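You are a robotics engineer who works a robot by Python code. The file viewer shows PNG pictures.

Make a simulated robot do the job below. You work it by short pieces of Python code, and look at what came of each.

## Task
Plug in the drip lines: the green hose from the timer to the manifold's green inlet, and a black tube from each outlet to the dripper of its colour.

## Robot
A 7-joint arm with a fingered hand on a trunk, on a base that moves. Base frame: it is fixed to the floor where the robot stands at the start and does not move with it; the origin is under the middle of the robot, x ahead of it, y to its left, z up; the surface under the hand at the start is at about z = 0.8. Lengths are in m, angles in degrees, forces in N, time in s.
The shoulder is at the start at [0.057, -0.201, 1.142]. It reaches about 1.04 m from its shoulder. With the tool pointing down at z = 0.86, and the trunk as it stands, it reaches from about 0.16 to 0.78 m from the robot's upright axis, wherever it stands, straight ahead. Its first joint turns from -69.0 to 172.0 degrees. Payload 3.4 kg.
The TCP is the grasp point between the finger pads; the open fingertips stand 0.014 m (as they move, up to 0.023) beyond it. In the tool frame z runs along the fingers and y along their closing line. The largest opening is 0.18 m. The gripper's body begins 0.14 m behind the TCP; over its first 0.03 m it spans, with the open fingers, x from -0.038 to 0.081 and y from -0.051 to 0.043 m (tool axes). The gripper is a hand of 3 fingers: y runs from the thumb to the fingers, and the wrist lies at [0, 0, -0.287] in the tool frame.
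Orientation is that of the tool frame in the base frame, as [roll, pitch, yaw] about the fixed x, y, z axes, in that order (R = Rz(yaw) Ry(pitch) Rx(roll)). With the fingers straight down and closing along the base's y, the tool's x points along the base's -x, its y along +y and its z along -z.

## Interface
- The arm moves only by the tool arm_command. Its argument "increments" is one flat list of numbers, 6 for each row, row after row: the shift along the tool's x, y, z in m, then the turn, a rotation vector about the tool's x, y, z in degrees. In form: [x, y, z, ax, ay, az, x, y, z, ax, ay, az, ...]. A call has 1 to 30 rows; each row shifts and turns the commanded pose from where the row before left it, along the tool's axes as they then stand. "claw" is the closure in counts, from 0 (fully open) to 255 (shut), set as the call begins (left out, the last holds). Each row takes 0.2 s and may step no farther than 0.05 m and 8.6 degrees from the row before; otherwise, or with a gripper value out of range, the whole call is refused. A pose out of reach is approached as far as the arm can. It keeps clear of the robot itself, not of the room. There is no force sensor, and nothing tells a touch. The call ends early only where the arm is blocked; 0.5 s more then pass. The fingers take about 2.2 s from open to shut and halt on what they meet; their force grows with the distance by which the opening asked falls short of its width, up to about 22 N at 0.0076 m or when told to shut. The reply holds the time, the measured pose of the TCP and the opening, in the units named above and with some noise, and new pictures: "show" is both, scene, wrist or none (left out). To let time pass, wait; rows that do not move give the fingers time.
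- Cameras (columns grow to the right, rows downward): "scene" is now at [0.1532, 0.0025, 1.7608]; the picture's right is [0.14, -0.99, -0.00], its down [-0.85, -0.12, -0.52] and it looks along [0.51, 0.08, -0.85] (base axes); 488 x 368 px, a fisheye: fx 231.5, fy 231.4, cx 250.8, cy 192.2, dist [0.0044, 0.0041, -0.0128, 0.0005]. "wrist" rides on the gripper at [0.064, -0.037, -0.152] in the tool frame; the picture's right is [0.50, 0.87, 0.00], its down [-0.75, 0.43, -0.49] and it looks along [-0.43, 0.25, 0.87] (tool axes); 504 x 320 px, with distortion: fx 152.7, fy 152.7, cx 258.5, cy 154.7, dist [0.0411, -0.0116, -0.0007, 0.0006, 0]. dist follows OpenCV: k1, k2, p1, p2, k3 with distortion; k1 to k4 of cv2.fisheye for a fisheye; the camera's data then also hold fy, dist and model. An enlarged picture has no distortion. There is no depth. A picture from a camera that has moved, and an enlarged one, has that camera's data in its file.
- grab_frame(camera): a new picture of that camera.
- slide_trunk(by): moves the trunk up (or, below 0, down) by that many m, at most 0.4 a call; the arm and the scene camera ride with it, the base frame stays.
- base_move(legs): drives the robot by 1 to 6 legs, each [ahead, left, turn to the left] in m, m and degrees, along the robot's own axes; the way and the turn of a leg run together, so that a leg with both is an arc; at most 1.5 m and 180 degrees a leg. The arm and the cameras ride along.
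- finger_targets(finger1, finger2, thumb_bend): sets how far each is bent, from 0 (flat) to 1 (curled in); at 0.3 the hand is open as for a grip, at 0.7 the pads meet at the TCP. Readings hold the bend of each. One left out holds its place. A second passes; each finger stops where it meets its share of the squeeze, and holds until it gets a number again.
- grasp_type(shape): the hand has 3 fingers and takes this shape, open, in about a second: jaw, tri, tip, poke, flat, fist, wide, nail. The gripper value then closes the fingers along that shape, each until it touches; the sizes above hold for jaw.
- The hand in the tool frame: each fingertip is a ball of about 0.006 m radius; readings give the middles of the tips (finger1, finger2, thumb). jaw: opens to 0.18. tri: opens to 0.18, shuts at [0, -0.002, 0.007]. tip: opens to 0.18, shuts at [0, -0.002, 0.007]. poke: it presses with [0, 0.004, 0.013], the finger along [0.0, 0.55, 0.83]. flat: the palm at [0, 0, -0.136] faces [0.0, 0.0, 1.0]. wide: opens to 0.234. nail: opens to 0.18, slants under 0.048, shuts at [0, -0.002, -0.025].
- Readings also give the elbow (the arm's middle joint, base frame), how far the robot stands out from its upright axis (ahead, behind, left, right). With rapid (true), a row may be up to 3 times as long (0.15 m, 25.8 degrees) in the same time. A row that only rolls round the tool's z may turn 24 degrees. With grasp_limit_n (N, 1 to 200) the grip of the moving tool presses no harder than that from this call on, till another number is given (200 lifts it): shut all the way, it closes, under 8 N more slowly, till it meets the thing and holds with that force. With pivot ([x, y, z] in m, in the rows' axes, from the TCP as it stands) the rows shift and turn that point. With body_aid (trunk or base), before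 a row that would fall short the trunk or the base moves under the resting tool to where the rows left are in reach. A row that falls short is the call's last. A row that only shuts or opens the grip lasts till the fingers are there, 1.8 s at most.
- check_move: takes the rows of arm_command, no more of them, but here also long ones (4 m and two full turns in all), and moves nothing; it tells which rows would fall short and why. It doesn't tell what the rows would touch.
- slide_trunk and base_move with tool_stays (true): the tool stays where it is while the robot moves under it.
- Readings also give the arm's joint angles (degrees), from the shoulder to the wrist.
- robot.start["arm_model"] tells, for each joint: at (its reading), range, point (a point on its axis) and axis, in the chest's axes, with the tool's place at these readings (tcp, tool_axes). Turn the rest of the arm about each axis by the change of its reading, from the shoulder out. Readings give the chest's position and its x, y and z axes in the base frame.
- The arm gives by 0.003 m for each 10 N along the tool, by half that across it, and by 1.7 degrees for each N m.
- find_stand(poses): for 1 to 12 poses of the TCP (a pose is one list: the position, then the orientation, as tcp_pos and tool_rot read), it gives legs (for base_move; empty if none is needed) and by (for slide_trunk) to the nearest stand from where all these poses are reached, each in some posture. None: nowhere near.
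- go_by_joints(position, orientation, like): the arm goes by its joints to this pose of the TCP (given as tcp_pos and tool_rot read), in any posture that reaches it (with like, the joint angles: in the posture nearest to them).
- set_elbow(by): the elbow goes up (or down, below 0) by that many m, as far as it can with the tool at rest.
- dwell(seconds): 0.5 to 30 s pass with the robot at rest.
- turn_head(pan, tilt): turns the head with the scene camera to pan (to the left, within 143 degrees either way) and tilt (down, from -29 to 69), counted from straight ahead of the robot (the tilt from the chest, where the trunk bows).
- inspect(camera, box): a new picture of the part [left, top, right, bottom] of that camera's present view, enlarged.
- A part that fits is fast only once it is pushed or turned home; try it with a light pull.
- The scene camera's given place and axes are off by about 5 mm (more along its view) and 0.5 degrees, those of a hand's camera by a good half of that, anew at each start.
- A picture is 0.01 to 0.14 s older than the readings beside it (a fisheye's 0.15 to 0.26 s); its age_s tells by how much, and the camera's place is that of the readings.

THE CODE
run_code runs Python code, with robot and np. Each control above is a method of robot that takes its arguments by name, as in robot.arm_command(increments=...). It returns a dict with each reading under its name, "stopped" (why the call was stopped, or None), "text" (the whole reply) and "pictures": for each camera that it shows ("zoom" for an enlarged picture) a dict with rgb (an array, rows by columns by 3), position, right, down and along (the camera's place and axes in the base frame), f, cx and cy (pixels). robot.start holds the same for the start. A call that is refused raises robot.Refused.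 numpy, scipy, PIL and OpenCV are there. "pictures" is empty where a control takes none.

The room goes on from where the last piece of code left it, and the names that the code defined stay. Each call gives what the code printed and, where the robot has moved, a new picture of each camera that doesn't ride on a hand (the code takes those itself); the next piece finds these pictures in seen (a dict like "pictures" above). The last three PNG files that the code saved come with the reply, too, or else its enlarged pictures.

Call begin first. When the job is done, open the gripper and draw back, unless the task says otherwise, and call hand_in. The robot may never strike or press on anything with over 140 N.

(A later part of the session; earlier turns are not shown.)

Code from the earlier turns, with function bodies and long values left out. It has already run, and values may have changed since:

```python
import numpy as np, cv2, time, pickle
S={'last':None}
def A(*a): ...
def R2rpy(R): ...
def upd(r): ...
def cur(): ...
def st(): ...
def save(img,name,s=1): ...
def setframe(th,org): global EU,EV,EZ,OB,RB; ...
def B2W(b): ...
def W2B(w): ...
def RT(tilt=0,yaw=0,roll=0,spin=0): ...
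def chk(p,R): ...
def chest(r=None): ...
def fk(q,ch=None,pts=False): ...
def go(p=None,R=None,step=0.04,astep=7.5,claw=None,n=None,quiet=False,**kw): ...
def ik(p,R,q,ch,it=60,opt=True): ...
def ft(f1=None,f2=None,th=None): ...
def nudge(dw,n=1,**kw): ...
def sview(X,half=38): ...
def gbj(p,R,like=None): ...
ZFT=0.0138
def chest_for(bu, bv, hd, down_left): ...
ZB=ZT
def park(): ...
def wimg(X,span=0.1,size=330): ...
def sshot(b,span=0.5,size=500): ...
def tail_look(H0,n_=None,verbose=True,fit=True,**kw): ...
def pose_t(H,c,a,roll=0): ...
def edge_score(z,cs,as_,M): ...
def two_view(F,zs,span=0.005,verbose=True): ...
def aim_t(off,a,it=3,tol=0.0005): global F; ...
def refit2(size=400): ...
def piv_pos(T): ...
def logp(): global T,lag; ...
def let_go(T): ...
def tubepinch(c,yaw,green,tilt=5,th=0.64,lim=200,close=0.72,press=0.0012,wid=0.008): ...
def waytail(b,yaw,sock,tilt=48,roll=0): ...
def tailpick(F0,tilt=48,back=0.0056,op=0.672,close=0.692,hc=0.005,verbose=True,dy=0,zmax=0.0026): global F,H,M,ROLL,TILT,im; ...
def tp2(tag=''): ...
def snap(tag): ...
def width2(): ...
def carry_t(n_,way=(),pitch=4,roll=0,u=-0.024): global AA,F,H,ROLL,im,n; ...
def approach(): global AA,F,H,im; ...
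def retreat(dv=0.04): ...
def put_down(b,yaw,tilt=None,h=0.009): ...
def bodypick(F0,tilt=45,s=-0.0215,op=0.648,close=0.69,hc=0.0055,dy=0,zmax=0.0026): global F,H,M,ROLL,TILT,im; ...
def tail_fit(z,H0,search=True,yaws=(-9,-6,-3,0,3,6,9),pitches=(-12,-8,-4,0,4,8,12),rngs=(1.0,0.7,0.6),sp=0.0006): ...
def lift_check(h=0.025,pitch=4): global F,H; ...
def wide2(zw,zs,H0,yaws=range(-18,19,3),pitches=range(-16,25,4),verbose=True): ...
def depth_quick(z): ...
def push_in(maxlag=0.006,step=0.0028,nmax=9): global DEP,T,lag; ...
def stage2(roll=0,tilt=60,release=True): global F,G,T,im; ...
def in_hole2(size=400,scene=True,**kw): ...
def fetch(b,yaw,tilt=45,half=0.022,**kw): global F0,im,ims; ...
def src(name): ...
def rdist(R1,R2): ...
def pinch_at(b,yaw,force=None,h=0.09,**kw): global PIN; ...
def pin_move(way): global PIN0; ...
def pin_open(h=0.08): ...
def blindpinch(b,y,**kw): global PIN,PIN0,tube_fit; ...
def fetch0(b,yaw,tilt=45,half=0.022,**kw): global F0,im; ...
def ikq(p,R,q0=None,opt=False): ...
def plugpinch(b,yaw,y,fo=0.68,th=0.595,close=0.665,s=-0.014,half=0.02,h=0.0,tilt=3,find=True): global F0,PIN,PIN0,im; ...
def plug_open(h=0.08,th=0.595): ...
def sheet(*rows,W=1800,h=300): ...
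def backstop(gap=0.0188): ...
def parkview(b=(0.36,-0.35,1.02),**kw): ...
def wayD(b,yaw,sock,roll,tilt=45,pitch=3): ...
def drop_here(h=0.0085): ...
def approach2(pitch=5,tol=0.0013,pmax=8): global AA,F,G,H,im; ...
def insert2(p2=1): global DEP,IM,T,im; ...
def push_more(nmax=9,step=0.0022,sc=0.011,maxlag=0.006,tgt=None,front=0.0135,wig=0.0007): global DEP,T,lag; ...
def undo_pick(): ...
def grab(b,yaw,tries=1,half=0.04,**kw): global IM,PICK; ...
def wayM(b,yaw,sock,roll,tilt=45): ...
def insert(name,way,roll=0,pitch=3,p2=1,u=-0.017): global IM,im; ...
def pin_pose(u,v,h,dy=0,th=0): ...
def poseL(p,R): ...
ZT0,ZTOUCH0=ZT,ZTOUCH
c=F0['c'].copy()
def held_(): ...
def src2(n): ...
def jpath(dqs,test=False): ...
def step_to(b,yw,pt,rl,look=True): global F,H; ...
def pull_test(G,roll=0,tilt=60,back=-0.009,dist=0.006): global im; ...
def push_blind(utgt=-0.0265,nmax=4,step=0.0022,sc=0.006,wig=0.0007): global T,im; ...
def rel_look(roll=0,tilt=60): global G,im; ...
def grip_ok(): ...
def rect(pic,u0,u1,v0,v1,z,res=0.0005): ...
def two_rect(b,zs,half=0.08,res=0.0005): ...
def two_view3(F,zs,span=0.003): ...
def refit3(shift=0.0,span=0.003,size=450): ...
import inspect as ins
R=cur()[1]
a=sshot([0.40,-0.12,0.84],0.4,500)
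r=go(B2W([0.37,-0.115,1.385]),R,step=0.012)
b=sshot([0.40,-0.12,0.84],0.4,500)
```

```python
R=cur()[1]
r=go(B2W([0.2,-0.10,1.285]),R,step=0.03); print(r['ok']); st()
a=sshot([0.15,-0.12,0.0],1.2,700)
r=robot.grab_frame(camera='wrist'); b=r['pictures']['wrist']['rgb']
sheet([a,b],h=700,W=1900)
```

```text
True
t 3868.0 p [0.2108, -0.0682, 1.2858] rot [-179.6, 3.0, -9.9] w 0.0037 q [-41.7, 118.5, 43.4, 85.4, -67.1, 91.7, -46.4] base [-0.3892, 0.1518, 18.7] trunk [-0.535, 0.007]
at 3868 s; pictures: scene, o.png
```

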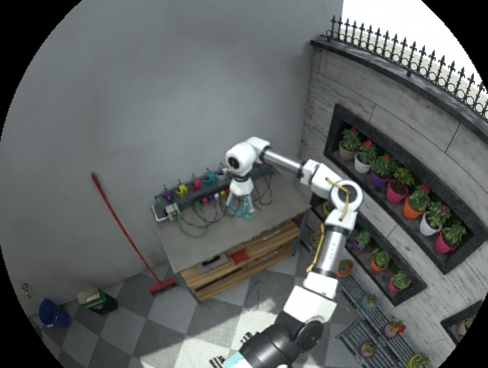

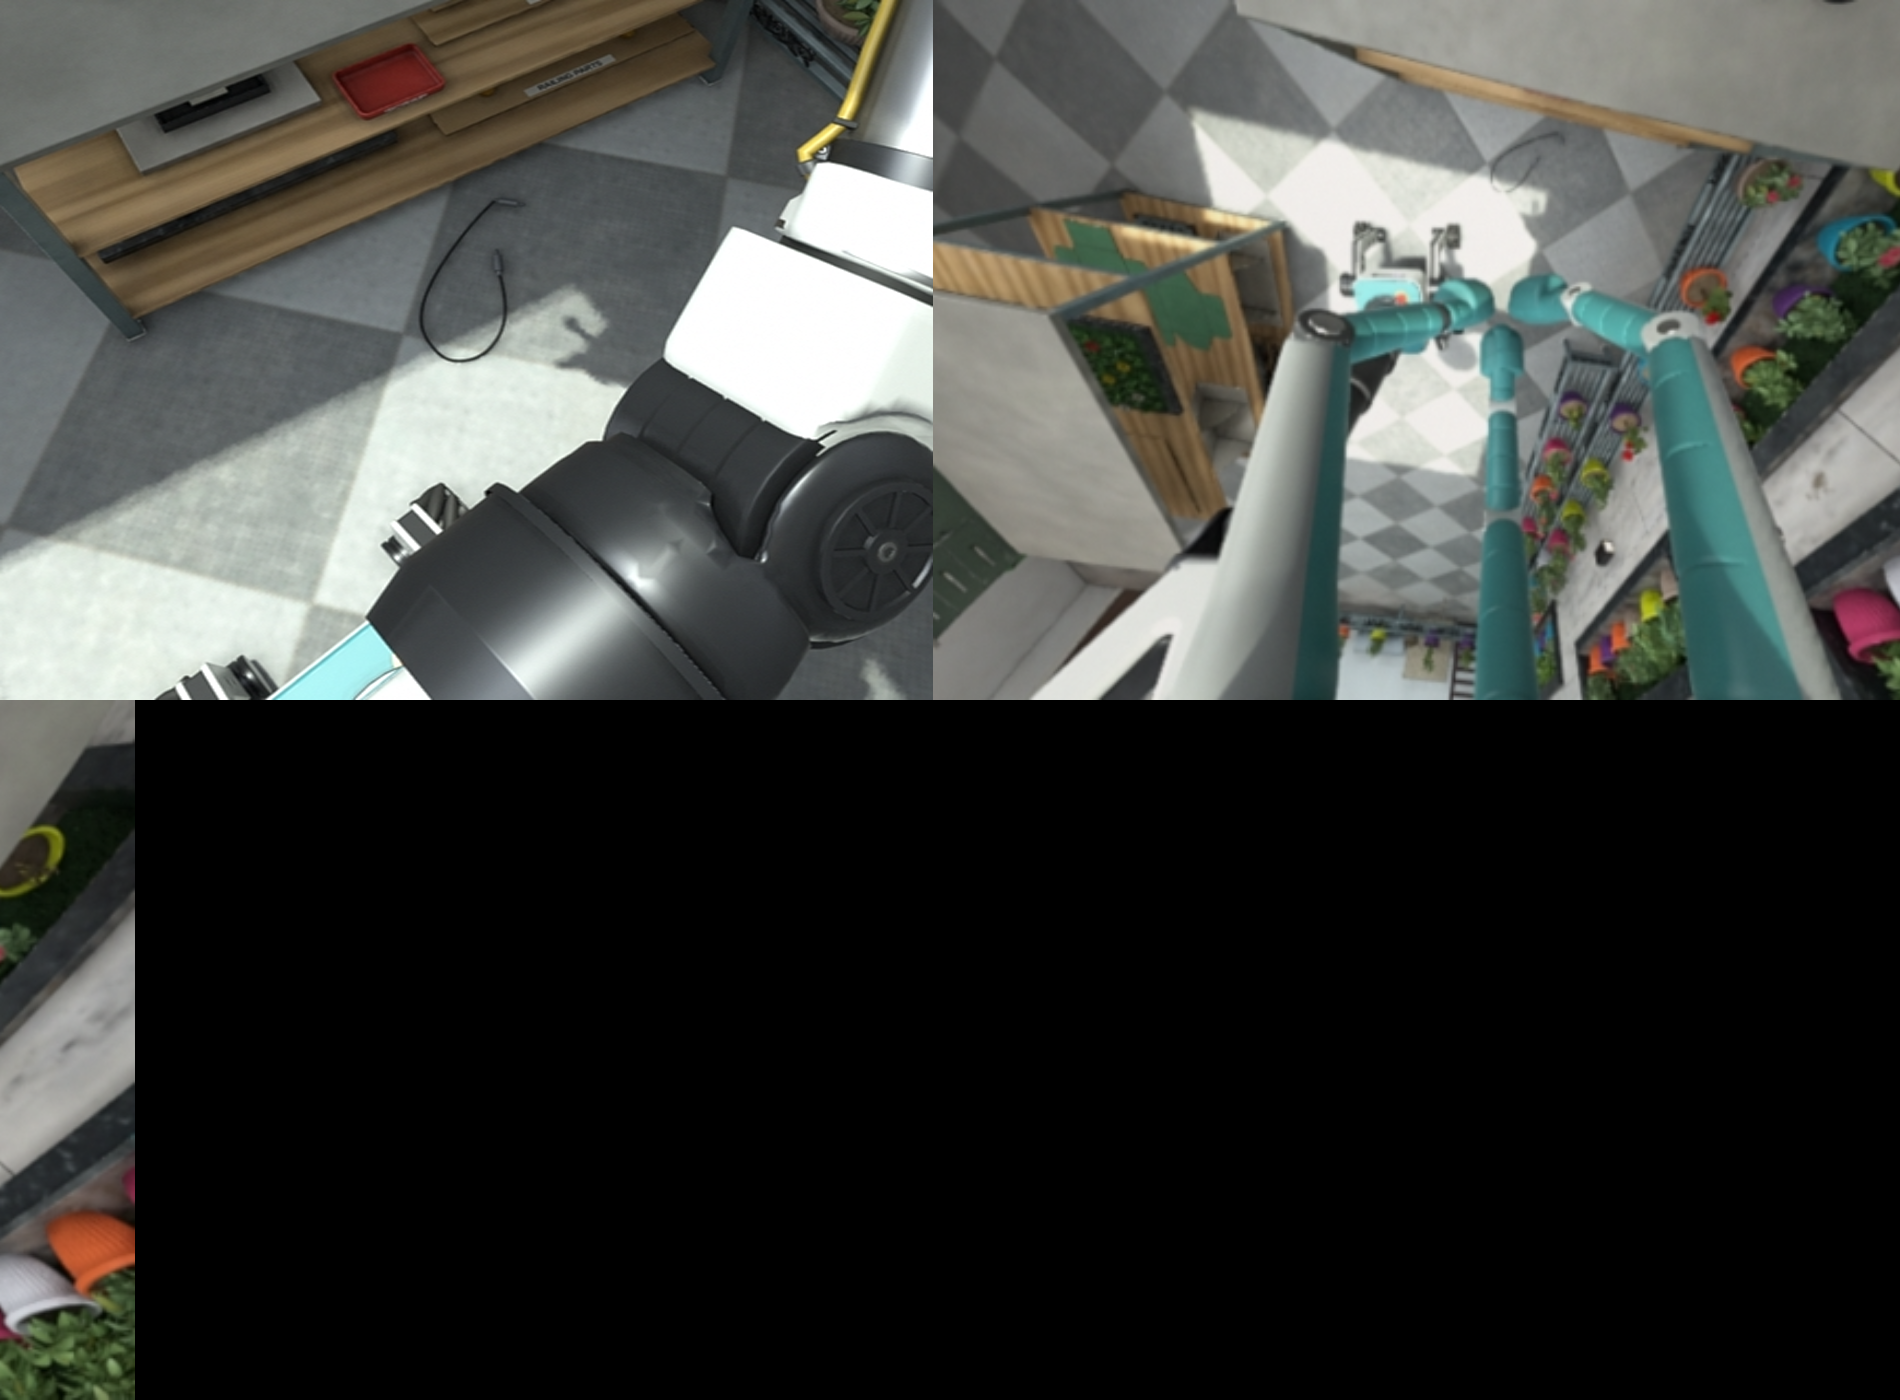

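```python
import types
fs=[(k,v) for k,v in globals().items() if isinstance(v,types.FunctionType)]
out=[]
for k,v in fs:
    try: out.append((v.__code__.co_filename,k,str(ins.signature(v))))
    except Exception as e: pass
def key(t):
    import re
    m=re.findall(r'\d+',t[0]); return (t[0][:4],int(m[-1]) if m else 0)
for t in sorted(out,key=key): print(t[0][-22:],t[1],t[2][:110])
```

```text
.64, lim=200, close=0.72, press=0.0012, wid=0.008)
<string> aim2 (off, it=3, tol=0.0005, fit=True, gain=0.85, atol=1.2, a=None, **kw)
<string> findring (zc, X, big, half=0.004, white=False)
<string> enter (F, way, dv=0, dz=0)
<string> scene_pic (n, m, k=7)
<string> _cam_holes (cam, ns, C0, thr=0.8, half=0.009, extra=(), same=None)
<string> tcp_now ()
<string> pinch_tail (F, back=0.0072, tilt=60, close=0.695)
<string> level_push (step=0.003, maxlag=0.0085, dz=0.0003, home=-0.0335)
<string> take (F0, M_, tilt=13, s=-0.017, close=0.74, h=0.04, **kw)
<string> carry (n_, way=(), pitch=8, roll=0, u=-0.022)
<string> close_in (pitch=4)
<string> tailpick (F0, tilt=48, back=0.0058, op=0.672, close=0.692, hc=0.0054, verbose=True, dy=0, zmax=0.0026)
<string> pivot ()
<string> tail_fit (z, H0, search=True, yaws=(-9, -6, -3, 0, 3, 6, 9), pitches=(-12, -8, -4, 0, 4, 8, 12), rngs=(1.0, 0.7, 0.6), 
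<string> tail_look (H0, n_=None, verbose=True, fit=True, **kw)
<string> pose_t (H, c, a, roll=0)
<string> edge_score (z, cs, as_, M)
<string> two_view (F, zs, span=0.005, verbose=True)
<string> aim_t (off, a, it=3, tol=0.0005)
<string> refit2 (size=400)
<string> in_hole2 (size=400, scene=True, **kw)
<string> lift_check (h=0.025, pitch=4)
<string> width2 ()
<string> carry_t (n_, way=(), pitch=4, roll=0, u=-0.024)
<string> approach ()
<string> push_in (maxlag=0.006, step=0.0028, nmax=9)
<string> bodypick (F0, tilt=45, s=-0.0215, op=0.648, close=0.686, hc=0.0044, dy=0, zmax=0.0035, asym=0.0, th=0.56)
<string> wide2 (zw, zs, H0, yaws=range(-18, 19, 3), pitches=range(-16, 25, 4), verbose=True)
<string> depth_quick (z)
<string> stage2 (roll=0, tilt=60, release=True)
<string> rdist (R1, R2)
<string> pinch_at (b, yaw, force=None, h=0.09, **kw)
<string> pin_move (way)
<string> approach2 (pitch=5, tol=0.0013, pmax=8)
<string> ikq (p, R, q0=None, opt=False)
<string> plugpinch (b, yaw, y, fo=0.68, th=0.595, close=0.665, s=-0.014, half=0.02, h=0.0, tilt=3, find=True)
<string> plug_open (h=0.08, th=0.595)
<string> backstop (gap=0.0188)
<string> push_more (nmax=9, step=0.0022, sc=0.011, maxlag=0.006, tgt=None, front=0.0135, wig=0.0007)
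<string> insert2 (p2=1)
<string> undo_pick ()
<string> grab (b, yaw, tries=1, half=0.04, **kw)
code5 so (u, v)
code6 RT (tilt=0, yaw=0, roll=0, spin=0)
code6 chk (p, R)
code6 wrist ()
code6 _wrist ()
code7 faceimg (pics, u, v0, v1, z0, z1, res=0.001)
code7 wtiles (x0, x1, y0, y1, sz=84, ov=10)
code8 fp (px, py)
code9 patch (pic, X, half=0.016, res=0.0002)
code9 wzoom_at (X, w, sz=(84, 53.3))
code9 survey (maxd=0.42)
code10 grid (ims, cols=7)
code11 chest (r=None)
code11 fk (q, ch=None, pts=False)
code12 go (p=None, R=None, step=0.04, astep=7.5, claw=None, n=None, quiet=False, **kw)
code13 corr (pic, c)
code13 BA (OBS, sp=0.0004, sr=0.08, verbose=True)
code14 szoom_at (X, half=40)
code16 rodr (a, th)
code16 fkJ (q, ch)
code16 margin (q)
code16 ik (p, R, q, ch, it=60, opt=True)
code16 chest_at (bu, bv, hd, dz)
code16 RP (yaw, tilt=30, spin=90, roll=0)
code17 path_margin (ch, spin, tilt, q=None, seq=None, show=False)
code18 basepose ()
code18 _bt (bu, bv, hd, **kw)
code19 settle ()
code21 base_to (bu, bv, hd, **kw)
code22 dummy ()
code22 wz (X, w, sz=(84, 53.3))
code22 wtile (w, pts, sz=(84, 53.3))
code22 topimg (pics, c, half=0.04, res=0.0002, yaw=0)
code23 axisimg (pics, c, ax, half=(0.04, 0.02), res=0.0001, cam=None)
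code24 ft (f1=None, f2=None, th=None)
code24 tips (n=1)
code26 pinch_tool (M)
code27 nudge (dw, n=1, **kw)
code27 rep (t)
code28 goto (p, R=None, tol=0.001, it=5, **kw)
code28 fine (p, R=None, tol=0.0005, it=8, gain=0.6, W=None, verbose=False)
code28 inhand (F, tcp=None)
code28 fromhand (H, tcp=None)
code29 scene_obs (ns, CS, pics=None)
code29 fit_scene (obs, C0=array([0., 0., 0., 0., 0., 0.]), sp=0.006, sr=0.6)
code31 ov (F, **kw)
code33 tipdir ()
code33 guessH (H, M, s=-0.018)
code34 bench (u0=0.3, u1=0.76, v0=-0.72, v1=0.34, res=0.001, z=0.804)
code35 grasp_pose (c, yaw, M, s=-0.018, dz=0, tilt=None, gap=0.0015, yf=0.0045)
code39 findhole (pic, X, big=False, half=0.016, res=0.0002)
code39 triT ()
code44 seen_shift ()
code45 limit (n)
code53 gbj (p, R, like=None)
code54 chkpath (way)
code56 ik_near (p, R, qg, q, ch, steps=60, k=4)
code58 jgo (q1, n=1)
code61 area (u0, u1, v0, v1, z, res)
code65 trial (F, dz=0.0005, lim=200, mode='ft', tilt=0, dur=(0.5, 4, 8, 8), fb=0.69, s=-0.016, close=0.7, lift=0.03)
code69 chest_for (bu, bv, hd, down_left)
code69 plan (q, way, nsub=4, verbose=True, opt=True)
code70 gap_now ()
code71 gripcheck (M={'R': 0.0091, 'L': 0.028, 'f': 0.0012, 'nose': 0.0118, 'rn': 0.0041, 'tail': 0.008, 'rt': 0.0047, 'green': 
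code76 park ()
code76 look_bench ()
code78 los (H, M, R)
code78 tip_pose (n, H, M, off, d, roll=0, a=None)
code81 wshot (X, size=420, span=0.06, extra=(), F=None)
code83 relmove (dw, rotw=None, n=2, piv=array([ 0.    , -0.008 ,  0.0085]), **kw)
code83 gp_rel (n)
code91 camM (p)
code95 spiral_rows (R, pts, piv=array([ 0.    , -0.008 ,  0.0085]))
code100 aim (off, it=2, scene=False, tol=0.0005, verbose=True)
code102 find_edges (pic, c, a, M, rng)
code102 rec (tag='')
code106 peek (tag='', size=260, span=0.05)
code106 bring (n_, F0, M_, tilt=13, roll=0, s=-0.017, close=0.74, fb=0.7, mid=None, **kw)
code106 near_hole (u=-0.002, it=3, tol=0.0006)
code109 facepatch (pic, X, half=0.009, res=3e-05)
code114 plan2 (q, way, cb, nsub=5)
code124 push_target (F, tilt=60, back=0.0085, up=0.0005)
code124 pp_err (F)
code131 wimg (X, span=0.1, size=330)
code137 wide_fit (z, H0, M, tcp, yaws=range(-30, 31, 5), tilts=range(-15, 16, 5), xs=4, ys=4)
code148 seqm (ch, way, q0, opt0=True, show=False)
code149 setq (p, R, ref, opt=True)
code153 in_hole (z2, M, n, dds=array([ 0. ,  0.5,  1. ,  1.5,  2. ,  2.5,  3. ,  3.5,  4. ,  4.5,  5. ,  5.5,  6. ,  6.5,  7. 
code158 ovinv (pic, F, px, size, span, ctr=None)
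code159 refit (pics, c, a, n, M, sq=0.0012)
code160 relook (F, n, M, scene=True, keep=())
code160 two (F, size=400, span=0.08)
code161 pp_pos (F)
code162 sq_edges (z, X)
code163 cam_holes (cam, ns, C0, thr=0.8, half=0.009, extra=(), same=None)
code163 pushstep (d, dz=0, dv=0, size=330)
code164 flush (F, size=330)
code165 wayfor (b, yaw, sock, tilt=40)
code167 tail_pose (c, yaw, M, tilt, back=0.0058, h=0.0, dy=0)
code172 depth_look (F, H, size=400)
code173 gam (im, g=0.6)
code174 facedepth (z, M, size=300)
code175 search_in (pics, n, M, dds=(0, 1, 2, 3, 4, 5, 6, 7, 8, 10, 12), yaws=range(-15, 16, 3), pitches=range(-3, 22, 3), w=0.00
code178 topview (b, half=0.1, res=0.0004, z=0.0025)
code180 sshot (b, span=0.5, size=500)
code182 wayline (b, yaw, sock, tilt=13, roll=0, t2=60)
code187 refit1 (pics, c, a, sq=0.0003)
code191 best_stand (way, us=(-0.17, -0.11, -0.05), vs=None, dls=(0.183, 0.28), hds=(10,), q0s=((5, 110, 10, 110, 60, -60, -80),),
code197 piv_pos (T)
code197 logp ()
code201 let_go (T)
code205 waytail (b, yaw, sock, tilt=48, roll=0)
code209 tp2 (tag='')
code210 snap (tag)
code215 retreat (dv=0.04)
code219 put_down (b, yaw, tilt=None, h=0.009)
code228 fetch (b, yaw, tilt=45, half=0.022, **kw)
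code232 src (name)
code245 pin_open (h=0.08)
code248 blindpinch (b, y, **kw)
code266 fetch0 (b, yaw, tilt=45, half=0.022, **kw)
code275 sheet (*rows, W=1800, h=300)
code288 parkview (b=(0.36, -0.35, 1.02), **kw)
code293 wayD (b, yaw, sock, roll, tilt=45, pitch=3)
code304 drop_here (h=0.0085)
code332 wayM (b, yaw, sock, roll, tilt=45)
code335 insert (name, way, roll=0, pitch=3, p2=1, u=-0.017)
code343 pin_pose (u, v, h, dy=0, th=0)
code350 poseL (p, R)
code358 held_ ()
code371 src2 (n)
code412 jpath (dqs, test=False)
code418 step_to (b, yw, pt, rl, look=True)
code429 pull_test (G, roll=0, tilt=60, back=-0.009, dist=0.006)
code440 push_blind (utgt=-0.0265, nmax=4, step=0.0022, sc=0.006, wig=0.0007)
code442 rel_look (roll=0, tilt=60)
code462 grip_ok ()
code477 rect (pic, u0, u1, v0, v1, z, res=0.0005)
code477 two_rect (b, zs, half=0.08, res=0.0005)
code488 refit3 (shift=0.0, span=0.003, size=450)
code488 two_view3 (F, zs, span=0.003)
at 3868 s; pictures: none, as the robot has not moved
```

```python
for t in sorted(out,key=key)[:75]: 
    if not t[0].startswith('code') or int(t[0][4:])<5: print(t[0][-22:],t[1],t[2][:170])
import os,glob
print(os.getcwd()); print([f for f in os.listdir('.') if not f.endswith('.png')][:100])
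```

```text
es/scipy/_lib/_util.py least_squares (fun, x0, jac='2-point', bounds=(-inf, inf), method='trf', ftol=1e-08, xtol=1e-08, gtol=1e-08, x_scale=None, loss='linear', f_scale=1.0, diff_step=None, tr_solver=None, t
mage/_interpolation.py map_coordinates (input, coordinates, output=None, order=3, mode='constant', cval=0.0, prefilter=True)
py/ndimage/_filters.py gaussian_filter1d (input, sigma, axis=-1, order=0, output=None, mode='reflect', cval=0.0, truncate=4.0, *, radius=None)
<string> A (*a)
<string> unit (v)
<string> rpy2R (r)
<string> R2rpy (R)
<string> rv (v)
<string> upd (r)
<string> cur ()
<string> st ()
<string> rows_between (p0, R0, p1, R1, step=0.04, astep=7.5, n=None)
<string> flat (rows)
<string> ray (pic, uv)
<string> proj (pic, P)
<string> onz (pic, uv, z)
<string> onplane (pic, uv, p, n)
<string> tri (obs)
<string> save (img, name, s=1)
<string> setframe (th, org)
<string> B2W (b)
<string> W2B (w)
<string> zoom (cam, box)
<string> warp (pics, P)
<string> ortho (pics, u0, u1, v0, v1, z, res=0.001, grid=0.05)
<string> tiles (x0, x1, y0, y1, sz=80, ov=12)
<string> adir (yaw, pitch)
<string> dirang (a)
<string> plug_edges (cam, c, a, M)
<string> isteal (px)
<string> fit_plug (pics, c, a, M, prior=None, rngs=(2.5, 1.5, 0.8, 0.6), free=(), wts=None)
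<string> overlay (pic, F, j=0, size=300, span=0.07, extra=(), ctr=None)
<string> show (F)
<string> finger_caps ()
<string> occluded (cam, P, caps)
<string> _find_edges (pic, c, a, M, rng)
<string> wview (X, sz=(84, 53.3))
<string> sview (X, half=38)
<string> search_plug (pics, c, a, M, zfix=None, span=0.008, yaws=(-12, -6, 0, 6, 12), step=0.002, pitches=(0,))
<string> locate (c, a, M, span=0.008, yaws=(-12, -6, 0, 6, 12), z=None)
<string> held (H0, M, sa=0.003, sang=10, scene=False, **kw)
<string> pose_for (H, c, a, roll=0, tilt=None)
<string> self_hidden (cam, P, K, c, a, M)
<string> isplug (px, M)
<string> grip_prior (H0, M, sa=0.002, sang=6, tcp=None)
<string> nomH (M, tilt, s=-0.018, y=None, z=0.008)
<string> showH (H)
<string> rawzoom (cam, s, X)
<string> fit_cam (obs, C0, sp, sr, target=None)
<string> near (n, k)
<string> measure (n, H0, M, scene=False, k=7, sa=0.002, sang=6, verbose=True, search=True, rngs=(0.9, 0.7, 0.6), fit=True, **kw)
<string> pick (F, M, tilt, s=-0.017, dz=0.0, lim=200, open_th=None, fb=0.7, verbose=True, span=0.005, close=0.72, ztouch=None, gap=0.0015, press=0.0002)
<string> plugmap (pic, M)
<string> score_poses (pics, cs, a, M)
<string> search_held (pics, H0, M, tcp, xs=3, ys=3, zs=0, yaws=(-6, -3, 0, 3, 6), tilts=(-12, -8, -4, 0, 4, 8, 12), w=0.012, ytips=False)
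<string> axis_at0 (H)
<string> posture (p, R, ref, n=1, verbose=False, opt=False)
<string> gp (c, a)
<string> tool_of (pic)
<string> fit_in (n, H0, M, k=7, depth0=None, scene=False)
<string> _fe (pic, c, a, M, rng)
<string> _pe (cam, c, a, M)
<string> plugness (g, M)
<string> _fe2 (pic, c, a, M, rng)
<string> find_plugs (pics, c, half, M, yaws=None, top=1, res=0.0008)
<string> hunt (b, M, half=0.06, yaws=None)
<string> over (F, tilt, h=0.05, **kw)
<string> standing (n, M, k=6, verbose=True, scene=False)
<string> to_pose (F, pw, Rw, step=0.012, astep=6)
<string> tube_fit (c, yaw, green, half=0.012, wid=0.008)
<string> tubepinch (c, yaw, green, tilt=5, th=0.64, lim=200, close=0.72, press=0.0012, wid=0.008)
<string> aim2 (off, it=3, tol=0.0005, fit=True, gain=0.85, atol=1.2, a=None, **kw)
<string> findring (zc, X, big, half=0.004, white=False)
<string> enter (F, way, dv=0, dz=0)
<string> scene_pic (n, m, k=7)
/workdir/runs/start0
['lib33.py', 'now.json', 'lib13.py', '.link', 'lib35.py', 'lib9.py', 'lib3.py', 'lib34.py', 'lib32.py', '.new', 'lib12.py', 'lib27.py', 'lib40.py', 'lib23.py', 'lib18.py', 'lib4.py', 'lib42.py', '.mark', 'lib8.py', 'lib29.py', 'lib24.py', 'lib39.py', 'lib43.py', 'lib11.py', 'lib31.py', 'lib21.py', '.shown', 'lib10.py', 'lib6.py', 'lib15.py', 'lib44.py', 'lib36.py', 'lib30.py', 'lib20.py', 'lib14.py', 'lib2.py', 'printed.txt', 'lib5.py', 'lib25.py', 'lib26.py', 'lib28.py', 'lib7.py', 'pics', 'lib16.py', 'lib46.py', 'lib1.py', 'lib41.py', 'lib37.py', 'lib38.py', 'lib17.py', 'lib45.py', 'lib22.py', 'lib19.py']
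at 3868 s; pictures: none, as the robot has not moved
```

```python
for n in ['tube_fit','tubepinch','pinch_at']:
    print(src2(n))
print(ZFT,ZT0,ZTOUCH0,ZB)
print(robot.start['arm_model'])
```

```text
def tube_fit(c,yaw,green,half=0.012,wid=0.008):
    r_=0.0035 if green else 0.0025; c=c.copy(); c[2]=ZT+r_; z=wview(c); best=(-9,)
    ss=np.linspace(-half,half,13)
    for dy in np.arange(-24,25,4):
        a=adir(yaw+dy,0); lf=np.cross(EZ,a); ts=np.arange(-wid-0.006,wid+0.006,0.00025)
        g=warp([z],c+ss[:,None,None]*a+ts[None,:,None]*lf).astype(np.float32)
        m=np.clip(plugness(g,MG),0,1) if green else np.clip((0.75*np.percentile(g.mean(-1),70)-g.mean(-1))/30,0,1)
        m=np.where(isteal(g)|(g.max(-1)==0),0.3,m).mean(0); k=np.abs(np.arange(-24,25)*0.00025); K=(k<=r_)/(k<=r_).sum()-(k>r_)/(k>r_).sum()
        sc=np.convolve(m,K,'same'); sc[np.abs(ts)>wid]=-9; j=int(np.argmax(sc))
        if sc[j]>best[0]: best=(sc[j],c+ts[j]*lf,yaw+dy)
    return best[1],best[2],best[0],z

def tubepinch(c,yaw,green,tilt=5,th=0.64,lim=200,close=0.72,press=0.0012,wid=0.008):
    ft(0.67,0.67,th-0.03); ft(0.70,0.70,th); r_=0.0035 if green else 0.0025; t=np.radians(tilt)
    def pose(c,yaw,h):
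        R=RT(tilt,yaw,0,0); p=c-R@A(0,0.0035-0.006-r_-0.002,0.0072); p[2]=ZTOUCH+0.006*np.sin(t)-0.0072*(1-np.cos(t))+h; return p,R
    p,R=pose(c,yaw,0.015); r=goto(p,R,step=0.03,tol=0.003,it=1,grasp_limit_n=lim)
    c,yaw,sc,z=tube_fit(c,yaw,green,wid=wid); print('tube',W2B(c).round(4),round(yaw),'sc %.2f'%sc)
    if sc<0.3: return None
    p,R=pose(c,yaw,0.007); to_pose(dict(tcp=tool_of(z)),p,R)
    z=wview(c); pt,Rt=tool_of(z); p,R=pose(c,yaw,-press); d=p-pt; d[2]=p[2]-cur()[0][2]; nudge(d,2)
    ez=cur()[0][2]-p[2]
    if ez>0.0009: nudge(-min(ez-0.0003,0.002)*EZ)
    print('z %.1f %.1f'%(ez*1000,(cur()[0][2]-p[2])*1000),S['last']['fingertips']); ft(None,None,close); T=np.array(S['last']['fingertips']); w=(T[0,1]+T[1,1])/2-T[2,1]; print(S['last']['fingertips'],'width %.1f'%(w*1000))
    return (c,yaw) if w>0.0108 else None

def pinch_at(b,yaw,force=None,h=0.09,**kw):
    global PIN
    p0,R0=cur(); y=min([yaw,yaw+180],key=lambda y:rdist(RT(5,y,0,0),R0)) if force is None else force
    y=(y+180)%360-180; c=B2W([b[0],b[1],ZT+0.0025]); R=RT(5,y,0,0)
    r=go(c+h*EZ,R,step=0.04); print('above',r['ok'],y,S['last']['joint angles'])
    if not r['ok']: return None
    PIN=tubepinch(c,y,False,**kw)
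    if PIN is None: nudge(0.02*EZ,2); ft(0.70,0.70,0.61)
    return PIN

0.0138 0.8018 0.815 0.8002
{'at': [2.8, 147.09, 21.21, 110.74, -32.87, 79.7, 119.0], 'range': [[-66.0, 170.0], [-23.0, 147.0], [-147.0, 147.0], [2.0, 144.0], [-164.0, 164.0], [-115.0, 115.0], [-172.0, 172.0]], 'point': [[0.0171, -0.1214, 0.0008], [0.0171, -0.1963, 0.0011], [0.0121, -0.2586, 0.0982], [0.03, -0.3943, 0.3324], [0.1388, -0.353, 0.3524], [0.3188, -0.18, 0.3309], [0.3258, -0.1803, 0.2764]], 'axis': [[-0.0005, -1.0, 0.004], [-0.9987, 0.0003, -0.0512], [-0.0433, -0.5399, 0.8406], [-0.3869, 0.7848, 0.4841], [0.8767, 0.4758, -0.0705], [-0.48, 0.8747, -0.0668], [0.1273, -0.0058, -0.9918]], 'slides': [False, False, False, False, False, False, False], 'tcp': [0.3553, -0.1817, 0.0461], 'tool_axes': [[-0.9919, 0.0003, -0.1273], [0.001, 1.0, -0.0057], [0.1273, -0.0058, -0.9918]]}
at 3868 s; pictures: none, as the robot has not moved
```

```python
z=sview(B2W([0.25,-0.12,0.0]),half=40)
img=rect(z,0.0,0.45,-0.35,0.1,0.004,res=0.0006)
save(np.asarray(img),'o.png')
print(S['last']['stands out'],S['last']['chest position'],S['last']['chest axes'],S['last']['head pan, tilt'])
for y in (0,90,180,-90):
    p=B2W([0.15,-0.1,0.014]); R=RT(5,y,0,0)
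    r=robot.find_stand(poses=[list(p)+list(R2rpy(R))]); print(y,r['text'])
for dl in (0.0,0.05,0.1,0.2,0.4): 
    c=chest_for(-0.361,0.21,10,dl); print(dl,c)
```

```text
[0.605, 0.28, 0.27, 0.615] [-0.3848, 0.1455, 1.4292] [[0.9465, 0.3226, -0.0021], [-0.3226, 0.9465, 0.0058], [0.0039, -0.0048, 1.0]] [-40.0, 48.0]
0 legs: [[0.15, -0.15, 0.0]]
by: -0.5
90 legs: [[0.15, -0.15, 0.0]]
by: -0.5
180 legs: [[0.3, -0.15, 0.0]]
by: -0.5
-90 legs: [[0.225, -0.075, 0.0]]
by: -0.5
0.0 (array([-0.2269,  0.203 ,  0.893 ]), array([[ 0.7872, -0.3234,  0.525 ],
       [ 0.2691,  0.9463,  0.1794],
       [-0.5548,  0.    ,  0.832 ]]))
0.05 (array([-0.2521,  0.1944,  0.943 ]), array([[ 0.835 , -0.3234,  0.4451],
       [ 0.2854,  0.9463,  0.1521],
       [-0.4704,  0.    ,  0.8825]]))
0.1 (array([-0.2789,  0.1852,  0.993 ]), array([[ 0.877 , -0.3234,  0.3554],
       [ 0.2997,  0.9463,  0.1215],
       [-0.3756,  0.    ,  0.9268]]))
0.2 (array([-0.3293,  0.168 ,  1.093 ]), array([[ 0.927 , -0.3234,  0.19  ],
       [ 0.3168,  0.9463,  0.0649],
       [-0.2008,  0.    ,  0.9796]]))
0.4 (array([-0.3991,  0.1442,  1.293 ]), array([[ 0.9463, -0.3234,  0.    ],
       [ 0.3234,  0.9463,  0.    ],
       [ 0.    ,  0.    ,  1.    ]]))
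at 3868 s; pictures: scene, o.png
```

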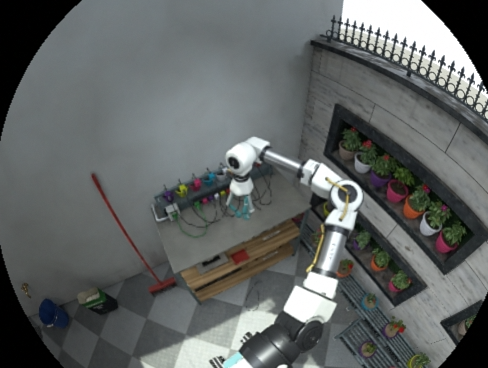

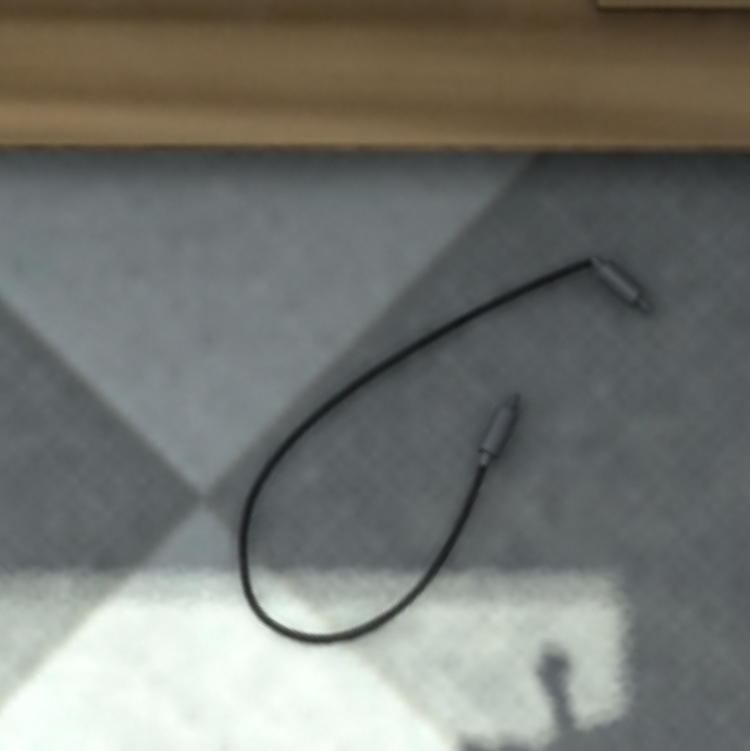

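```python
for dl in (0.005,0.04):
  for bu in (-0.361,-0.31):
    ch=chest_for(bu,0.21,10,dl)
    for y in (-22,158):
        for q0 in ([-12,101,19,122,-75,90,-27],[20,40,0,60,0,20,0],[30,30,40,60,-60,30,100]):
            res=ik(B2W([0.146,-0.054,0.014]),RT(5,y,0,0),np.array(q0,float),ch,it=150,opt=True)
            print(dl,bu,y,[np.round(x,3) if np.ndim(x)==0 else np.round(x) for x in res])
```

```text
0.005 -0.361 -22 [array([ -66.,  147.,   27.,   77., -153.,   19., -123.]), np.float64(0.321), array([[-0.,  0.,  1.],
       [-0.,  0.,  1.],
       [-0., -0.,  1.],
       [ 0., -0.,  1.],
       [ 0., -0.,  1.],
       [ 0.,  0.,  0.],
       [ 0.,  0.,  0.]])]
0.005 -0.361 -22 [array([ 38.,  41., -66.,  73.,  24., -40.,  -7.]), np.float64(0.0), array([[-0.,  0.,  1.],
       [-0.,  0.,  1.],
       [-0., -0.,  1.],
       [-0., -0.,  1.],
       [-0., -0.,  0.],
       [ 0., -0.,  0.],
       [ 0., -0.,  0.]])]
0.005 -0.361 -22 [array([  38.,   40.,  -47.,   60., -138.,   39.,  140.]), np.float64(0.0), array([[-0.,  0.,  1.],
       [-0.,  0.,  1.],
       [-0., -0.,  1.],
       [-0., -0.,  1.],
       [ 0., -0.,  0.],
       [ 0., -0.,  0.],
       [ 0., -0.,  0.]])]
0.005 -0.361 158 [array([-66., 143.,  18.,  73., -21.,  -2., -77.]), np.float64(0.335), array([[-0.,  0.,  1.],
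       [-0.,  0.,  1.],
       [-0., -0.,  1.],
       [ 0., -0.,  1.],
       [ 0., -0.,  1.],
       [ 0.,  0.,  0.],
       [ 0.,  0.,  0.]])]
0.005 -0.361 158 [array([ 29.,  21., -19.,  66.,  26., -60., 129.]), np.float64(0.0), array([[-0.,  0.,  1.],
       [-0.,  0.,  1.],
       [-0., -0.,  1.],
       [-0., -0.,  1.],
       [-0., -0.,  0.],
       [ 0., -0.,  0.],
       [ 0., -0.,  0.]])]
0.005 -0.361 158 [array([ 29.,  21., -20.,  66.,  27., -60., 130.]), np.float64(0.0), array([[-0.,  0.,  1.],
       [-0.,  0.,  1.],
       [-0., -0.,  1.],
       [-0., -0.,  1.],
       [-0., -0.,  0.],
       [ 0., -0.,  0.],
       [ 0., -0.,  0.]])]
0.005 -0.31 -22 [array([ -66.,  147.,   26.,   86., -164.,   28., -111.]), np.float64(0.334), array([[-0.,  0.,  1.],
       [-0.,  0.,  1.],
       [ 0.,  0.,  1.],
       [ 0., -0.,  1.],
       [ 0., -0.,  1.],
       [ 0.,  0.,  0.],
       [ 0.,  0.,  0.]])]
0.005 -0.31 -22 [array([ 32.,  43., -65.,  77.,  17., -39.,  -0.]), np.float64(0.0), array([[-0.,  0.,  1.],
       [-0.,  0.,  1.],
       [-0., -0.,  1.],
       [-0., -0.,  1.],
       [ 0., -0.,  0.],
       [ 0., -0.,  0.],
       [ 0., -0.,  0.]])]
0.005 -0.31 -22 [array([  26.,   38.,  -34.,   67., -147.,   41.,  140.]), np.float64(0.0), array([[-0.,  0.,  1.],
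       [-0.,  0.,  1.],
       [-0., -0.,  1.],
       [-0., -0.,  1.],
       [ 0., -0.,  0.],
       [ 0., -0.,  0.],
       [ 0., -0.,  0.]])]
0.005 -0.31 158 [array([ -66.,  147.,   21.,   72., -114.,    4.,   19.]), np.float64(0.321), array([[-0.,  0.,  1.],
       [-0.,  0.,  1.],
       [ 0.,  0.,  1.],
       [ 0., -0.,  1.],
       [ 0., -0.,  1.],
       [ 0.,  0.,  0.],
       [ 0.,  0.,  0.]])]
0.005 -0.31 158 [array([ 22.,  20., -16.,  72.,  23., -60., 130.]), np.float64(0.0), array([[-0.,  0.,  1.],
       [-0.,  0.,  1.],
       [-0., -0.,  1.],
       [-0., -0.,  1.],
       [-0., -0.,  0.],
       [ 0., -0.,  0.],
       [ 0., -0.,  0.]])]
0.005 -0.31 158 [array([ 22.,  20., -16.,  72.,  23., -60., 130.]), np.float64(0.0), array([[-0.,  0.,  1.],
       [-0.,  0.,  1.],
       [-0., -0.,  1.],
       [-0., -0.,  1.],
       [-0., -0.,  0.],
       [ 0., -0.,  0.],
       [ 0., -0.,  0.]])]
0.04 -0.361 -22 [array([ -66.,  147.,   27.,   75., -154.,   19., -122.]), np.float64(0.414), array([[-0.,  0.,  1.],
       [-0.,  0.,  1.],
       [-0., -0.,  1.],
       [ 0., -0.,  1.],
       [ 0., -0.,  1.],
       [ 0.,  0.,  1.],
       [ 0.,  0.,  0.]])]
0.04 -0.361 -22 [array([ 38.,  34., -68.,  60.,  28., -35., -12.]), np.float64(0.0), array([[-0.,  0.,  1.],
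       [-0.,  0.,  1.],
       [-0., -0.,  1.],
       [-0., -0.,  1.],
       [-0., -0.,  0.],
       [ 0., -0.,  0.],
       [ 0., -0.,  0.]])]
0.04 -0.361 -22 [array([  44.,   35.,  -64.,   43., -125.,   30.,  137.]), np.float64(0.0), array([[-0.,  0.,  1.],
       [-0.,  0.,  1.],
       [-0., -0.,  1.],
       [-0., -0.,  1.],
       [ 0., -0.,  1.],
       [ 0., -0.,  0.],
       [ 0., -0.,  0.]])]
0.04 -0.361 158 [array([-66., 143.,  19.,  72., -22.,  -2., -77.]), np.float64(0.43), array([[-0.,  0.,  1.],
       [-0.,  0.,  1.],
       [-0., -0.,  1.],
       [ 0., -0.,  1.],
       [ 0., -0.,  1.],
       [ 0.,  0.,  1.],
       [ 0.,  0.,  1.]])]
0.04 -0.361 158 [array([ 33.,  16., -19.,  49.,  26., -54., 123.]), np.float64(0.0), array([[-0.,  0.,  1.],
       [-0.,  0.,  1.],
       [-0., -0.,  1.],
       [-0., -0.,  1.],
       [-0., -0.,  0.],
       [ 0., -0.,  0.],
       [ 0., -0.,  0.]])]
0.04 -0.361 158 [array([ 34.,  21., -30.,  50.,  33., -51., 129.]), np.float64(0.0), array([[-0.,  0.,  1.],
       [-0.,  0.,  1.],
       [-0., -0.,  1.],
       [-0., -0.,  1.],
       [-0., -0.,  0.],
       [ 0., -0.,  0.],
       [ 0., -0.,  0.]])]
0.04 -0.31 -22 [array([ -66.,  147.,   26.,   84., -164.,   27., -110.]), np.float64(0.422), array([[-0.,  0.,  1.],
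       [-0.,  0.,  1.],
       [-0., -0.,  1.],
       [ 0., -0.,  1.],
       [ 0., -0.,  1.],
       [ 0.,  0.,  1.],
       [ 0.,  0.,  0.]])]
0.04 -0.31 -22 [array([ 32.,  37., -67.,  65.,  20., -34.,  -5.]), np.float64(0.0), array([[-0.,  0.,  1.],
       [-0.,  0.,  1.],
       [-0., -0.,  1.],
       [-0., -0.,  1.],
       [ 0., -0.,  0.],
       [ 0., -0.,  0.],
       [ 0., -0.,  0.]])]
0.04 -0.31 -22 [array([  32.,   36.,  -48.,   53., -139.,   33.,  139.]), np.float64(0.0), array([[-0.,  0.,  1.],
       [-0.,  0.,  1.],
       [-0., -0.,  1.],
       [-0., -0.,  1.],
       [ 0., -0.,  0.],
       [ 0., -0.,  0.],
       [ 0., -0.,  0.]])]
0.04 -0.31 158 [array([ -66.,  147.,   18.,   69., -107.,    1.,   16.]), np.float64(0.408), array([[-0.,  0.,  1.],
       [-0.,  0.,  1.],
       [-0., -0.,  1.],
       [ 0., -0.,  1.],
       [ 0., -0.,  1.],
       [ 0., -0.,  1.],
       [ 0.,  0.,  0.]])]
0.04 -0.31 158 [array([ 25.,  14., -11.,  57.,  20., -55., 122.]), np.float64(0.0), array([[-0.,  0.,  1.],
       [-0.,  0.,  1.],
       [-0., -0.,  1.],
       [-0., -0.,  1.],
       [-0., -0.,  0.],
       [ 0., -0.,  0.],
       [ 0., -0.,  0.]])]
0.04 -0.31 158 [array([ 25.,  19., -22.,  59.,  26., -53., 129.]), np.float64(0.0), array([[-0.,  0.,  1.],
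       [-0.,  0.,  1.],
       [-0., -0.,  1.],
       [-0., -0.,  1.],
       [-0., -0.,  0.],
       [ 0., -0.,  0.],
       [ 0., -0.,  0.]])]
at 3868 s; pictures: none, as the robot has not moved
```

```python
ft(0.67,0.67,0.61)
r=go(B2W([0.10,-0.08,1.15]),RT(5,158,0,0),step=0.04); print(r['ok']); st()
upd(robot.slide_trunk(by=-0.25)); st(); print(W2B(cur()[0]),W2B(np.array(S['last']['elbow'])))
r=go(B2W([0.12,-0.08,0.72]),RT(5,158,0,0),step=0.04); print(r['ok']); st(); print(W2B(np.array(S['last']['elbow'])))
```

```text
True
t 3871.2 p [0.1125, -0.0626, 1.1489] rot [-180.0, 5.1, -12.9] w 0.0198 q [-44.0, 107.3, 36.1, 107.3, -76.5, 80.5, -31.5] base [-0.3892, 0.1518, 18.7] trunk [-0.535, 0.007]
t 3875.1 p [0.1118, -0.0641, 0.9] rot [180.0, 5.2, -13.0] w 0.0198 q [-20.5, 112.7, 11.4, 111.7, -71.3, 71.5, -33.4] base [-0.3892, 0.1518, 18.7] trunk [-0.285, 0.257]
[ 0.1006 -0.0806  0.9   ] [-0.1279 -0.3115  1.3074]
True
t 3876.5 p [0.1334, -0.0626, 0.7194] rot [179.8, 5.4, -13.1] w 0.0198 q [-54.3, 121.2, 16.8, 101.2, -73.4, 46.1, -35.1] base [-0.3892, 0.1518, 18.7] trunk [-0.285, 0.257]
[-0.0369 -0.2646  1.2601]
at 3876 s; pictures: scene
```

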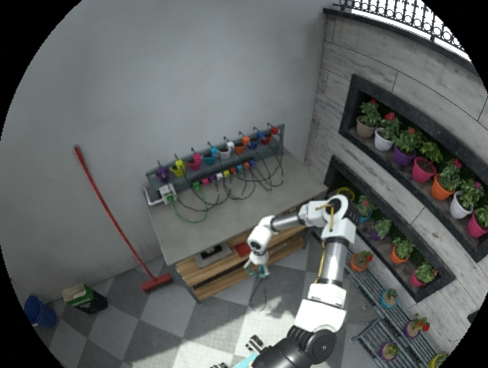

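```python
for i in range(3):
    r=upd(robot.set_elbow(by=-0.1)); print(S['last']['joint angles'],W2B(np.array(S['last']['elbow'])),r['stopped'])
```

```text
[-51.5, 113.3, 25.0, 104.5, -80.9, 56.0, -31.6] [-0.0597 -0.2927  1.2166] None
[-51.6, 113.4, 25.0, 104.5, -80.8, 56.0, -31.7] [-0.0604 -0.2944  1.2158] None
[-51.6, 113.4, 25.0, 104.5, -80.8, 56.0, -31.7] [-0.0604 -0.2944  1.2158] None
at 3879 s; pictures: scene
```

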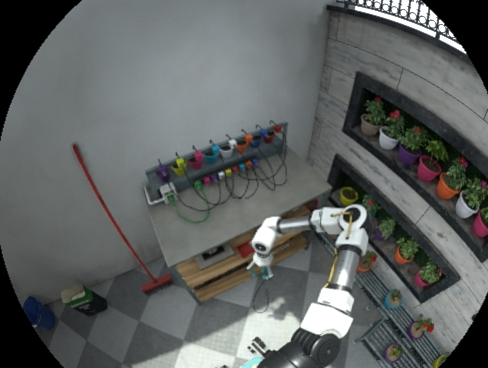

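```python
ch=chest(); qn=np.array(S['last']['joint angles'],float)
def simj(q0,q1,ch,n=10):
    for t in np.linspace(0,1,n+1):
        q=q0+(q1-q0)*t; o=fk(q,ch,pts=True); print(round(t,1),'tcp',W2B(o[0]).round(2),'pts',[W2B(x).round(2) for x in (o[2][3],o[2][5])],'z',o[1][:,2].round(2))
for y,q0 in ((158,[20,20,-20,90,25,-60,130]),(158,[10,50,0,90,-120,50,-40]),(-22,[20,40,-40,90,25,-50,0])):
    res=ik(B2W([0.05,-0.12,0.55]),RT(5,y,0,0),np.array(q0,float),ch,it=150,opt=False); print(y,res[0].round(),res[1].round(4))
    try: simj(qn,res[0],ch,6)
    except Exception as e: print(e); print(fk(qn,ch,pts=True)); break
```

```text
158 [ -9.  38.  -4. 115.  39. -96. 140.] 0.0
0.0 tcp [ 0.12 -0.08  0.72] pts [array([-0.06, -0.3 ,  1.21]), array([ 0.14, -0.09,  1.01])] z [-0.08  0.01 -1.  ]
0.2 tcp [0.21 0.   0.79] pts [array([-0.13, -0.34,  1.18]), array([ 0.13, -0.14,  1.02])] z [ 0.19  0.53 -0.82]
0.3 tcp [ 0.31 -0.04  0.88] pts [array([-0.19, -0.36,  1.13]), array([ 0.11, -0.19,  1.02])] z [ 0.63  0.61 -0.48]
0.5 tcp [ 0.36 -0.19  0.89] pts [array([-0.24, -0.35,  1.06]), array([ 0.09, -0.22,  0.99])] z [ 0.91  0.25 -0.33]
0.7 tcp [ 0.31 -0.3   0.79] pts [array([-0.27, -0.33,  0.99]), array([ 0.07, -0.22,  0.94])] z [ 0.84 -0.15 -0.53]
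0.8 tcp [ 0.19 -0.28  0.64] pts [array([-0.28, -0.28,  0.91]), array([ 0.07, -0.2 ,  0.88])] z [ 0.45 -0.21 -0.87]
1.0 tcp [ 0.05 -0.12  0.55] pts [array([-0.28, -0.22,  0.85]), array([ 0.07, -0.13,  0.84])] z [-0.08  0.02 -1.  ]
158 [  -2.   60.  -14.   98. -120.   77.  -44.] 0.0
0.0 tcp [ 0.12 -0.08  0.72] pts [array([-0.06, -0.3 ,  1.21]), array([ 0.14, -0.09,  1.01])] z [-0.08  0.01 -1.  ]
0.2 tcp [ 0.11 -0.15  0.72] pts [array([-0.11, -0.33,  1.2 ]), array([ 0.13, -0.14,  1.  ])] z [-0.04 -0.03 -1.  ]
0.3 tcp [ 0.1 -0.2  0.7] pts [array([-0.16, -0.35,  1.16]), array([ 0.11, -0.18,  0.98])] z [-0.03 -0.05 -1.  ]
0.5 tcp [ 0.07 -0.22  0.67] pts [array([-0.19, -0.36,  1.12]), array([ 0.09, -0.21,  0.95])] z [-0.03 -0.05 -1.  ]
0.7 tcp [ 0.06 -0.21  0.63] pts [array([-0.21, -0.35,  1.07]), array([ 0.07, -0.2 ,  0.91])] z [-0.05 -0.04 -1.  ]
0.8 tcp [ 0.05 -0.18  0.59] pts [array([-0.22, -0.33,  1.01]), array([ 0.07, -0.18,  0.87])] z [-0.07 -0.01 -1.  ]
1.0 tcp [ 0.05 -0.12  0.55] pts [array([-0.22, -0.3 ,  0.95]), array([ 0.07, -0.13,  0.84])] z [-0.08  0.02 -1.  ]
-22 [ -1.  72. -42. 122.  38. -63.  -6.] 0.0
0.0 tcp [ 0.12 -0.08  0.72] pts [array([-0.06, -0.3 ,  1.21]), array([ 0.14, -0.09,  1.01])] z [-0.08  0.01 -1.  ]
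0.2 tcp [ 0.15 -0.    0.75] pts [array([-0.1 , -0.32,  1.2 ]), array([ 0.12, -0.12,  1.01])] z [ 0.02  0.43 -0.9 ]
0.3 tcp [0.21 0.01 0.79] pts [array([-0.14, -0.34,  1.18]), array([ 0.1 , -0.15,  1.  ])] z [ 0.29  0.63 -0.72]
0.5 tcp [ 0.27 -0.04  0.79] pts [array([-0.17, -0.35,  1.15]), array([ 0.08, -0.17,  0.97])] z [ 0.56  0.55 -0.61]
0.7 tcp [ 0.27 -0.12  0.74] pts [array([-0.2 , -0.36,  1.1 ]), array([ 0.07, -0.17,  0.93])] z [ 0.66  0.31 -0.68]
0.8 tcp [ 0.19 -0.15  0.63] pts [array([-0.21, -0.35,  1.06]), array([ 0.05, -0.15,  0.88])] z [ 0.49  0.09 -0.87]
1.0 tcp [ 0.05 -0.12  0.55] pts [array([-0.21, -0.33,  1.01]), array([ 0.03, -0.11,  0.84])] z [ 0.08 -0.02 -1.  ]
at 3879 s; pictures: none, as the robot has not moved
```

```python
r=gbj(B2W([0.05,-0.12,0.55]),RT(5,158,0,0),like=[-2,60,-14,98,-120,77,-44]); st(); print(W2B(np.array(S['last']['elbow'])))
if np.abs(np.array(S['last']['joint angles'])-A(-2,60,-14,98,-120,77,-44)).max()<30:
    upd(robot.slide_trunk(by=-0.27)); st(); print(W2B(cur()[0]),W2B(np.array(S['last']['elbow'])))
```

```text
t 3882.6 p [0.0677, -0.1098, 0.551] rot [-179.9, 5.0, -13.3] w 0.0198 q [-67.0, 132.6, -1.5, 100.0, -63.7, 12.7, -40.4] base [-0.3892, 0.152, 18.7] trunk [-0.261, 0.281]
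t 3882.6 p [0.0677, -0.1098, 0.551] rot [-179.9, 5.0, -13.3] w 0.0198 q [-67.0, 132.6, -1.5, 100.0, -63.7, 12.7, -40.4] base [-0.3892, 0.152, 18.7] trunk [-0.261, 0.281]
[ 0.0323 -0.2153  1.1874]
at 3883 s; pictures: scene
```

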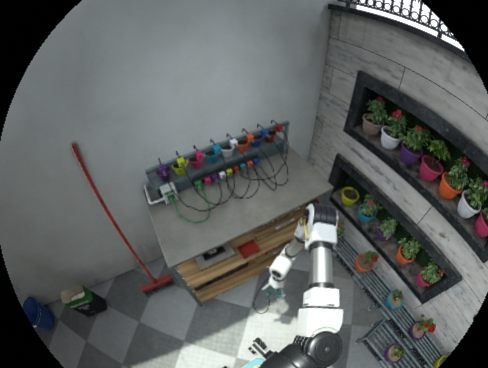

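```python
qn=np.array(S['last']['joint angles'],float); q=qn.copy()
for dl in (0.2,0.1,0.01):
    ch=chest_for(-0.361,0.21,10,dl); res=ik(B2W([0.05,-0.12,0.55-(0.261-dl)]),RT(5,158,0,0),q,ch,it=100,opt=True); q=res[0]; o=fk(q,ch,pts=True)
    print(dl,q.round(),res[1].round(4),[W2B(x).round(2) for x in (o[2][1],o[2][3],o[2][5])])
for z in (0.4,0.3):
    print(chk(B2W([0.05,-0.12,z]),RT(5,158,0,0)))
```

```text
0.2 [-66. 124.   8. 100. -82.  20. -29.] 0.0 [array([-0.25,  0.03,  1.09]), array([ 0.02, -0.25,  1.11]), array([ 0.07, -0.13,  0.78])]
0.1 [ -54.  115.   10.  106. -100.   25.  -18.] 0.0 [array([-0.2 ,  0.04,  0.99]), array([ 0.03, -0.27,  1.  ]), array([ 0.07, -0.13,  0.68])]
0.01 [ -41.  105.   10.  112. -112.   31.  -14.] 0.0 [array([-0.15,  0.04,  0.89]), array([ 0.03, -0.3 ,  0.9 ]), array([ 0.07, -0.13,  0.59])]
would fall short: row 1, 2 (row 1: joint 1 at its end (1 is at the shoulder); short by 0.075 m and 0.0 degrees; another posture of the arm reaches the last pose; with body_aid the robot looks for a place from which the rows are in reach)
None
would fall short: row 1, 2, 3 (row 1: joint 1 at its end (1 is at the shoulder); short by 0.083 m and 0.0 degrees; another posture of the arm reaches the last pose; with body_aid the robot looks for a place from which the rows are in reach)
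None
at 3883 s; pictures: scene
```

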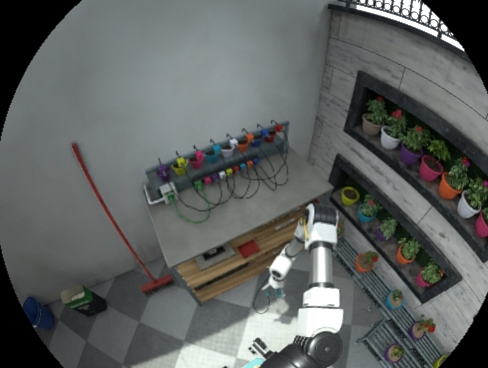

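```python
nudge(0.04*EZ,1)
for by in (-0.12,-0.13):
    upd(robot.slide_trunk(by=by)); st(); print(W2B(cur()[0]),W2B(np.array(S['last']['elbow'])))
```

```text
t 3886.2 p [0.0674, -0.1113, 0.4711] rot [-179.7, 5.3, -13.3] w 0.0198 q [-45.8, 129.9, -9.1, 110.1, -81.9, 13.1, -24.9] base [-0.3892, 0.1518, 18.7] trunk [-0.132, 0.41]
[ 0.0494 -0.1204  0.4711] [ 0.0589 -0.2247  1.1065]
t 3888.5 p [0.0677, -0.111, 0.3409] rot [-180.0, 5.2, -13.4] w 0.0198 q [-9.9, 104.5, -15.4, 119.2, -109.0, 35.2, -16.7] base [-0.3891, 0.1519, 18.7] trunk [-0.002, 0.54]
[ 0.0498 -0.1201  0.3409] [-0.0018 -0.3101  0.9291]
at 3888 s; pictures: scene
```

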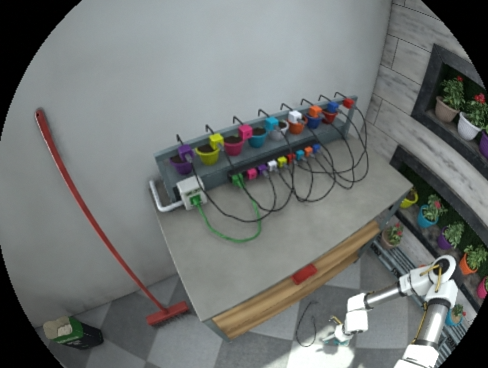

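```python
for i in range(2):
    r=upd(robot.set_elbow(by=-0.1)); print(S['last']['joint angles'],W2B(np.array(S['last']['elbow'])),r['stopped'])
chk(B2W([0.146,-0.054,0.10]),RT(5,158,0,0)); chk(B2W([0.146,-0.054,0.014]),RT(5,158,0,0))
```

```text
[6.9, 90.1, -26.9, 115.4, -111.4, 47.7, -25.1] [-0.0731 -0.3352  0.8833] None
[6.9, 90.1, -26.9, 115.4, -111.4, 47.7, -25.1] [-0.0731 -0.3352  0.8833] None
every row is in reach
every row is in reach
at 3894 s; pictures: scene
```

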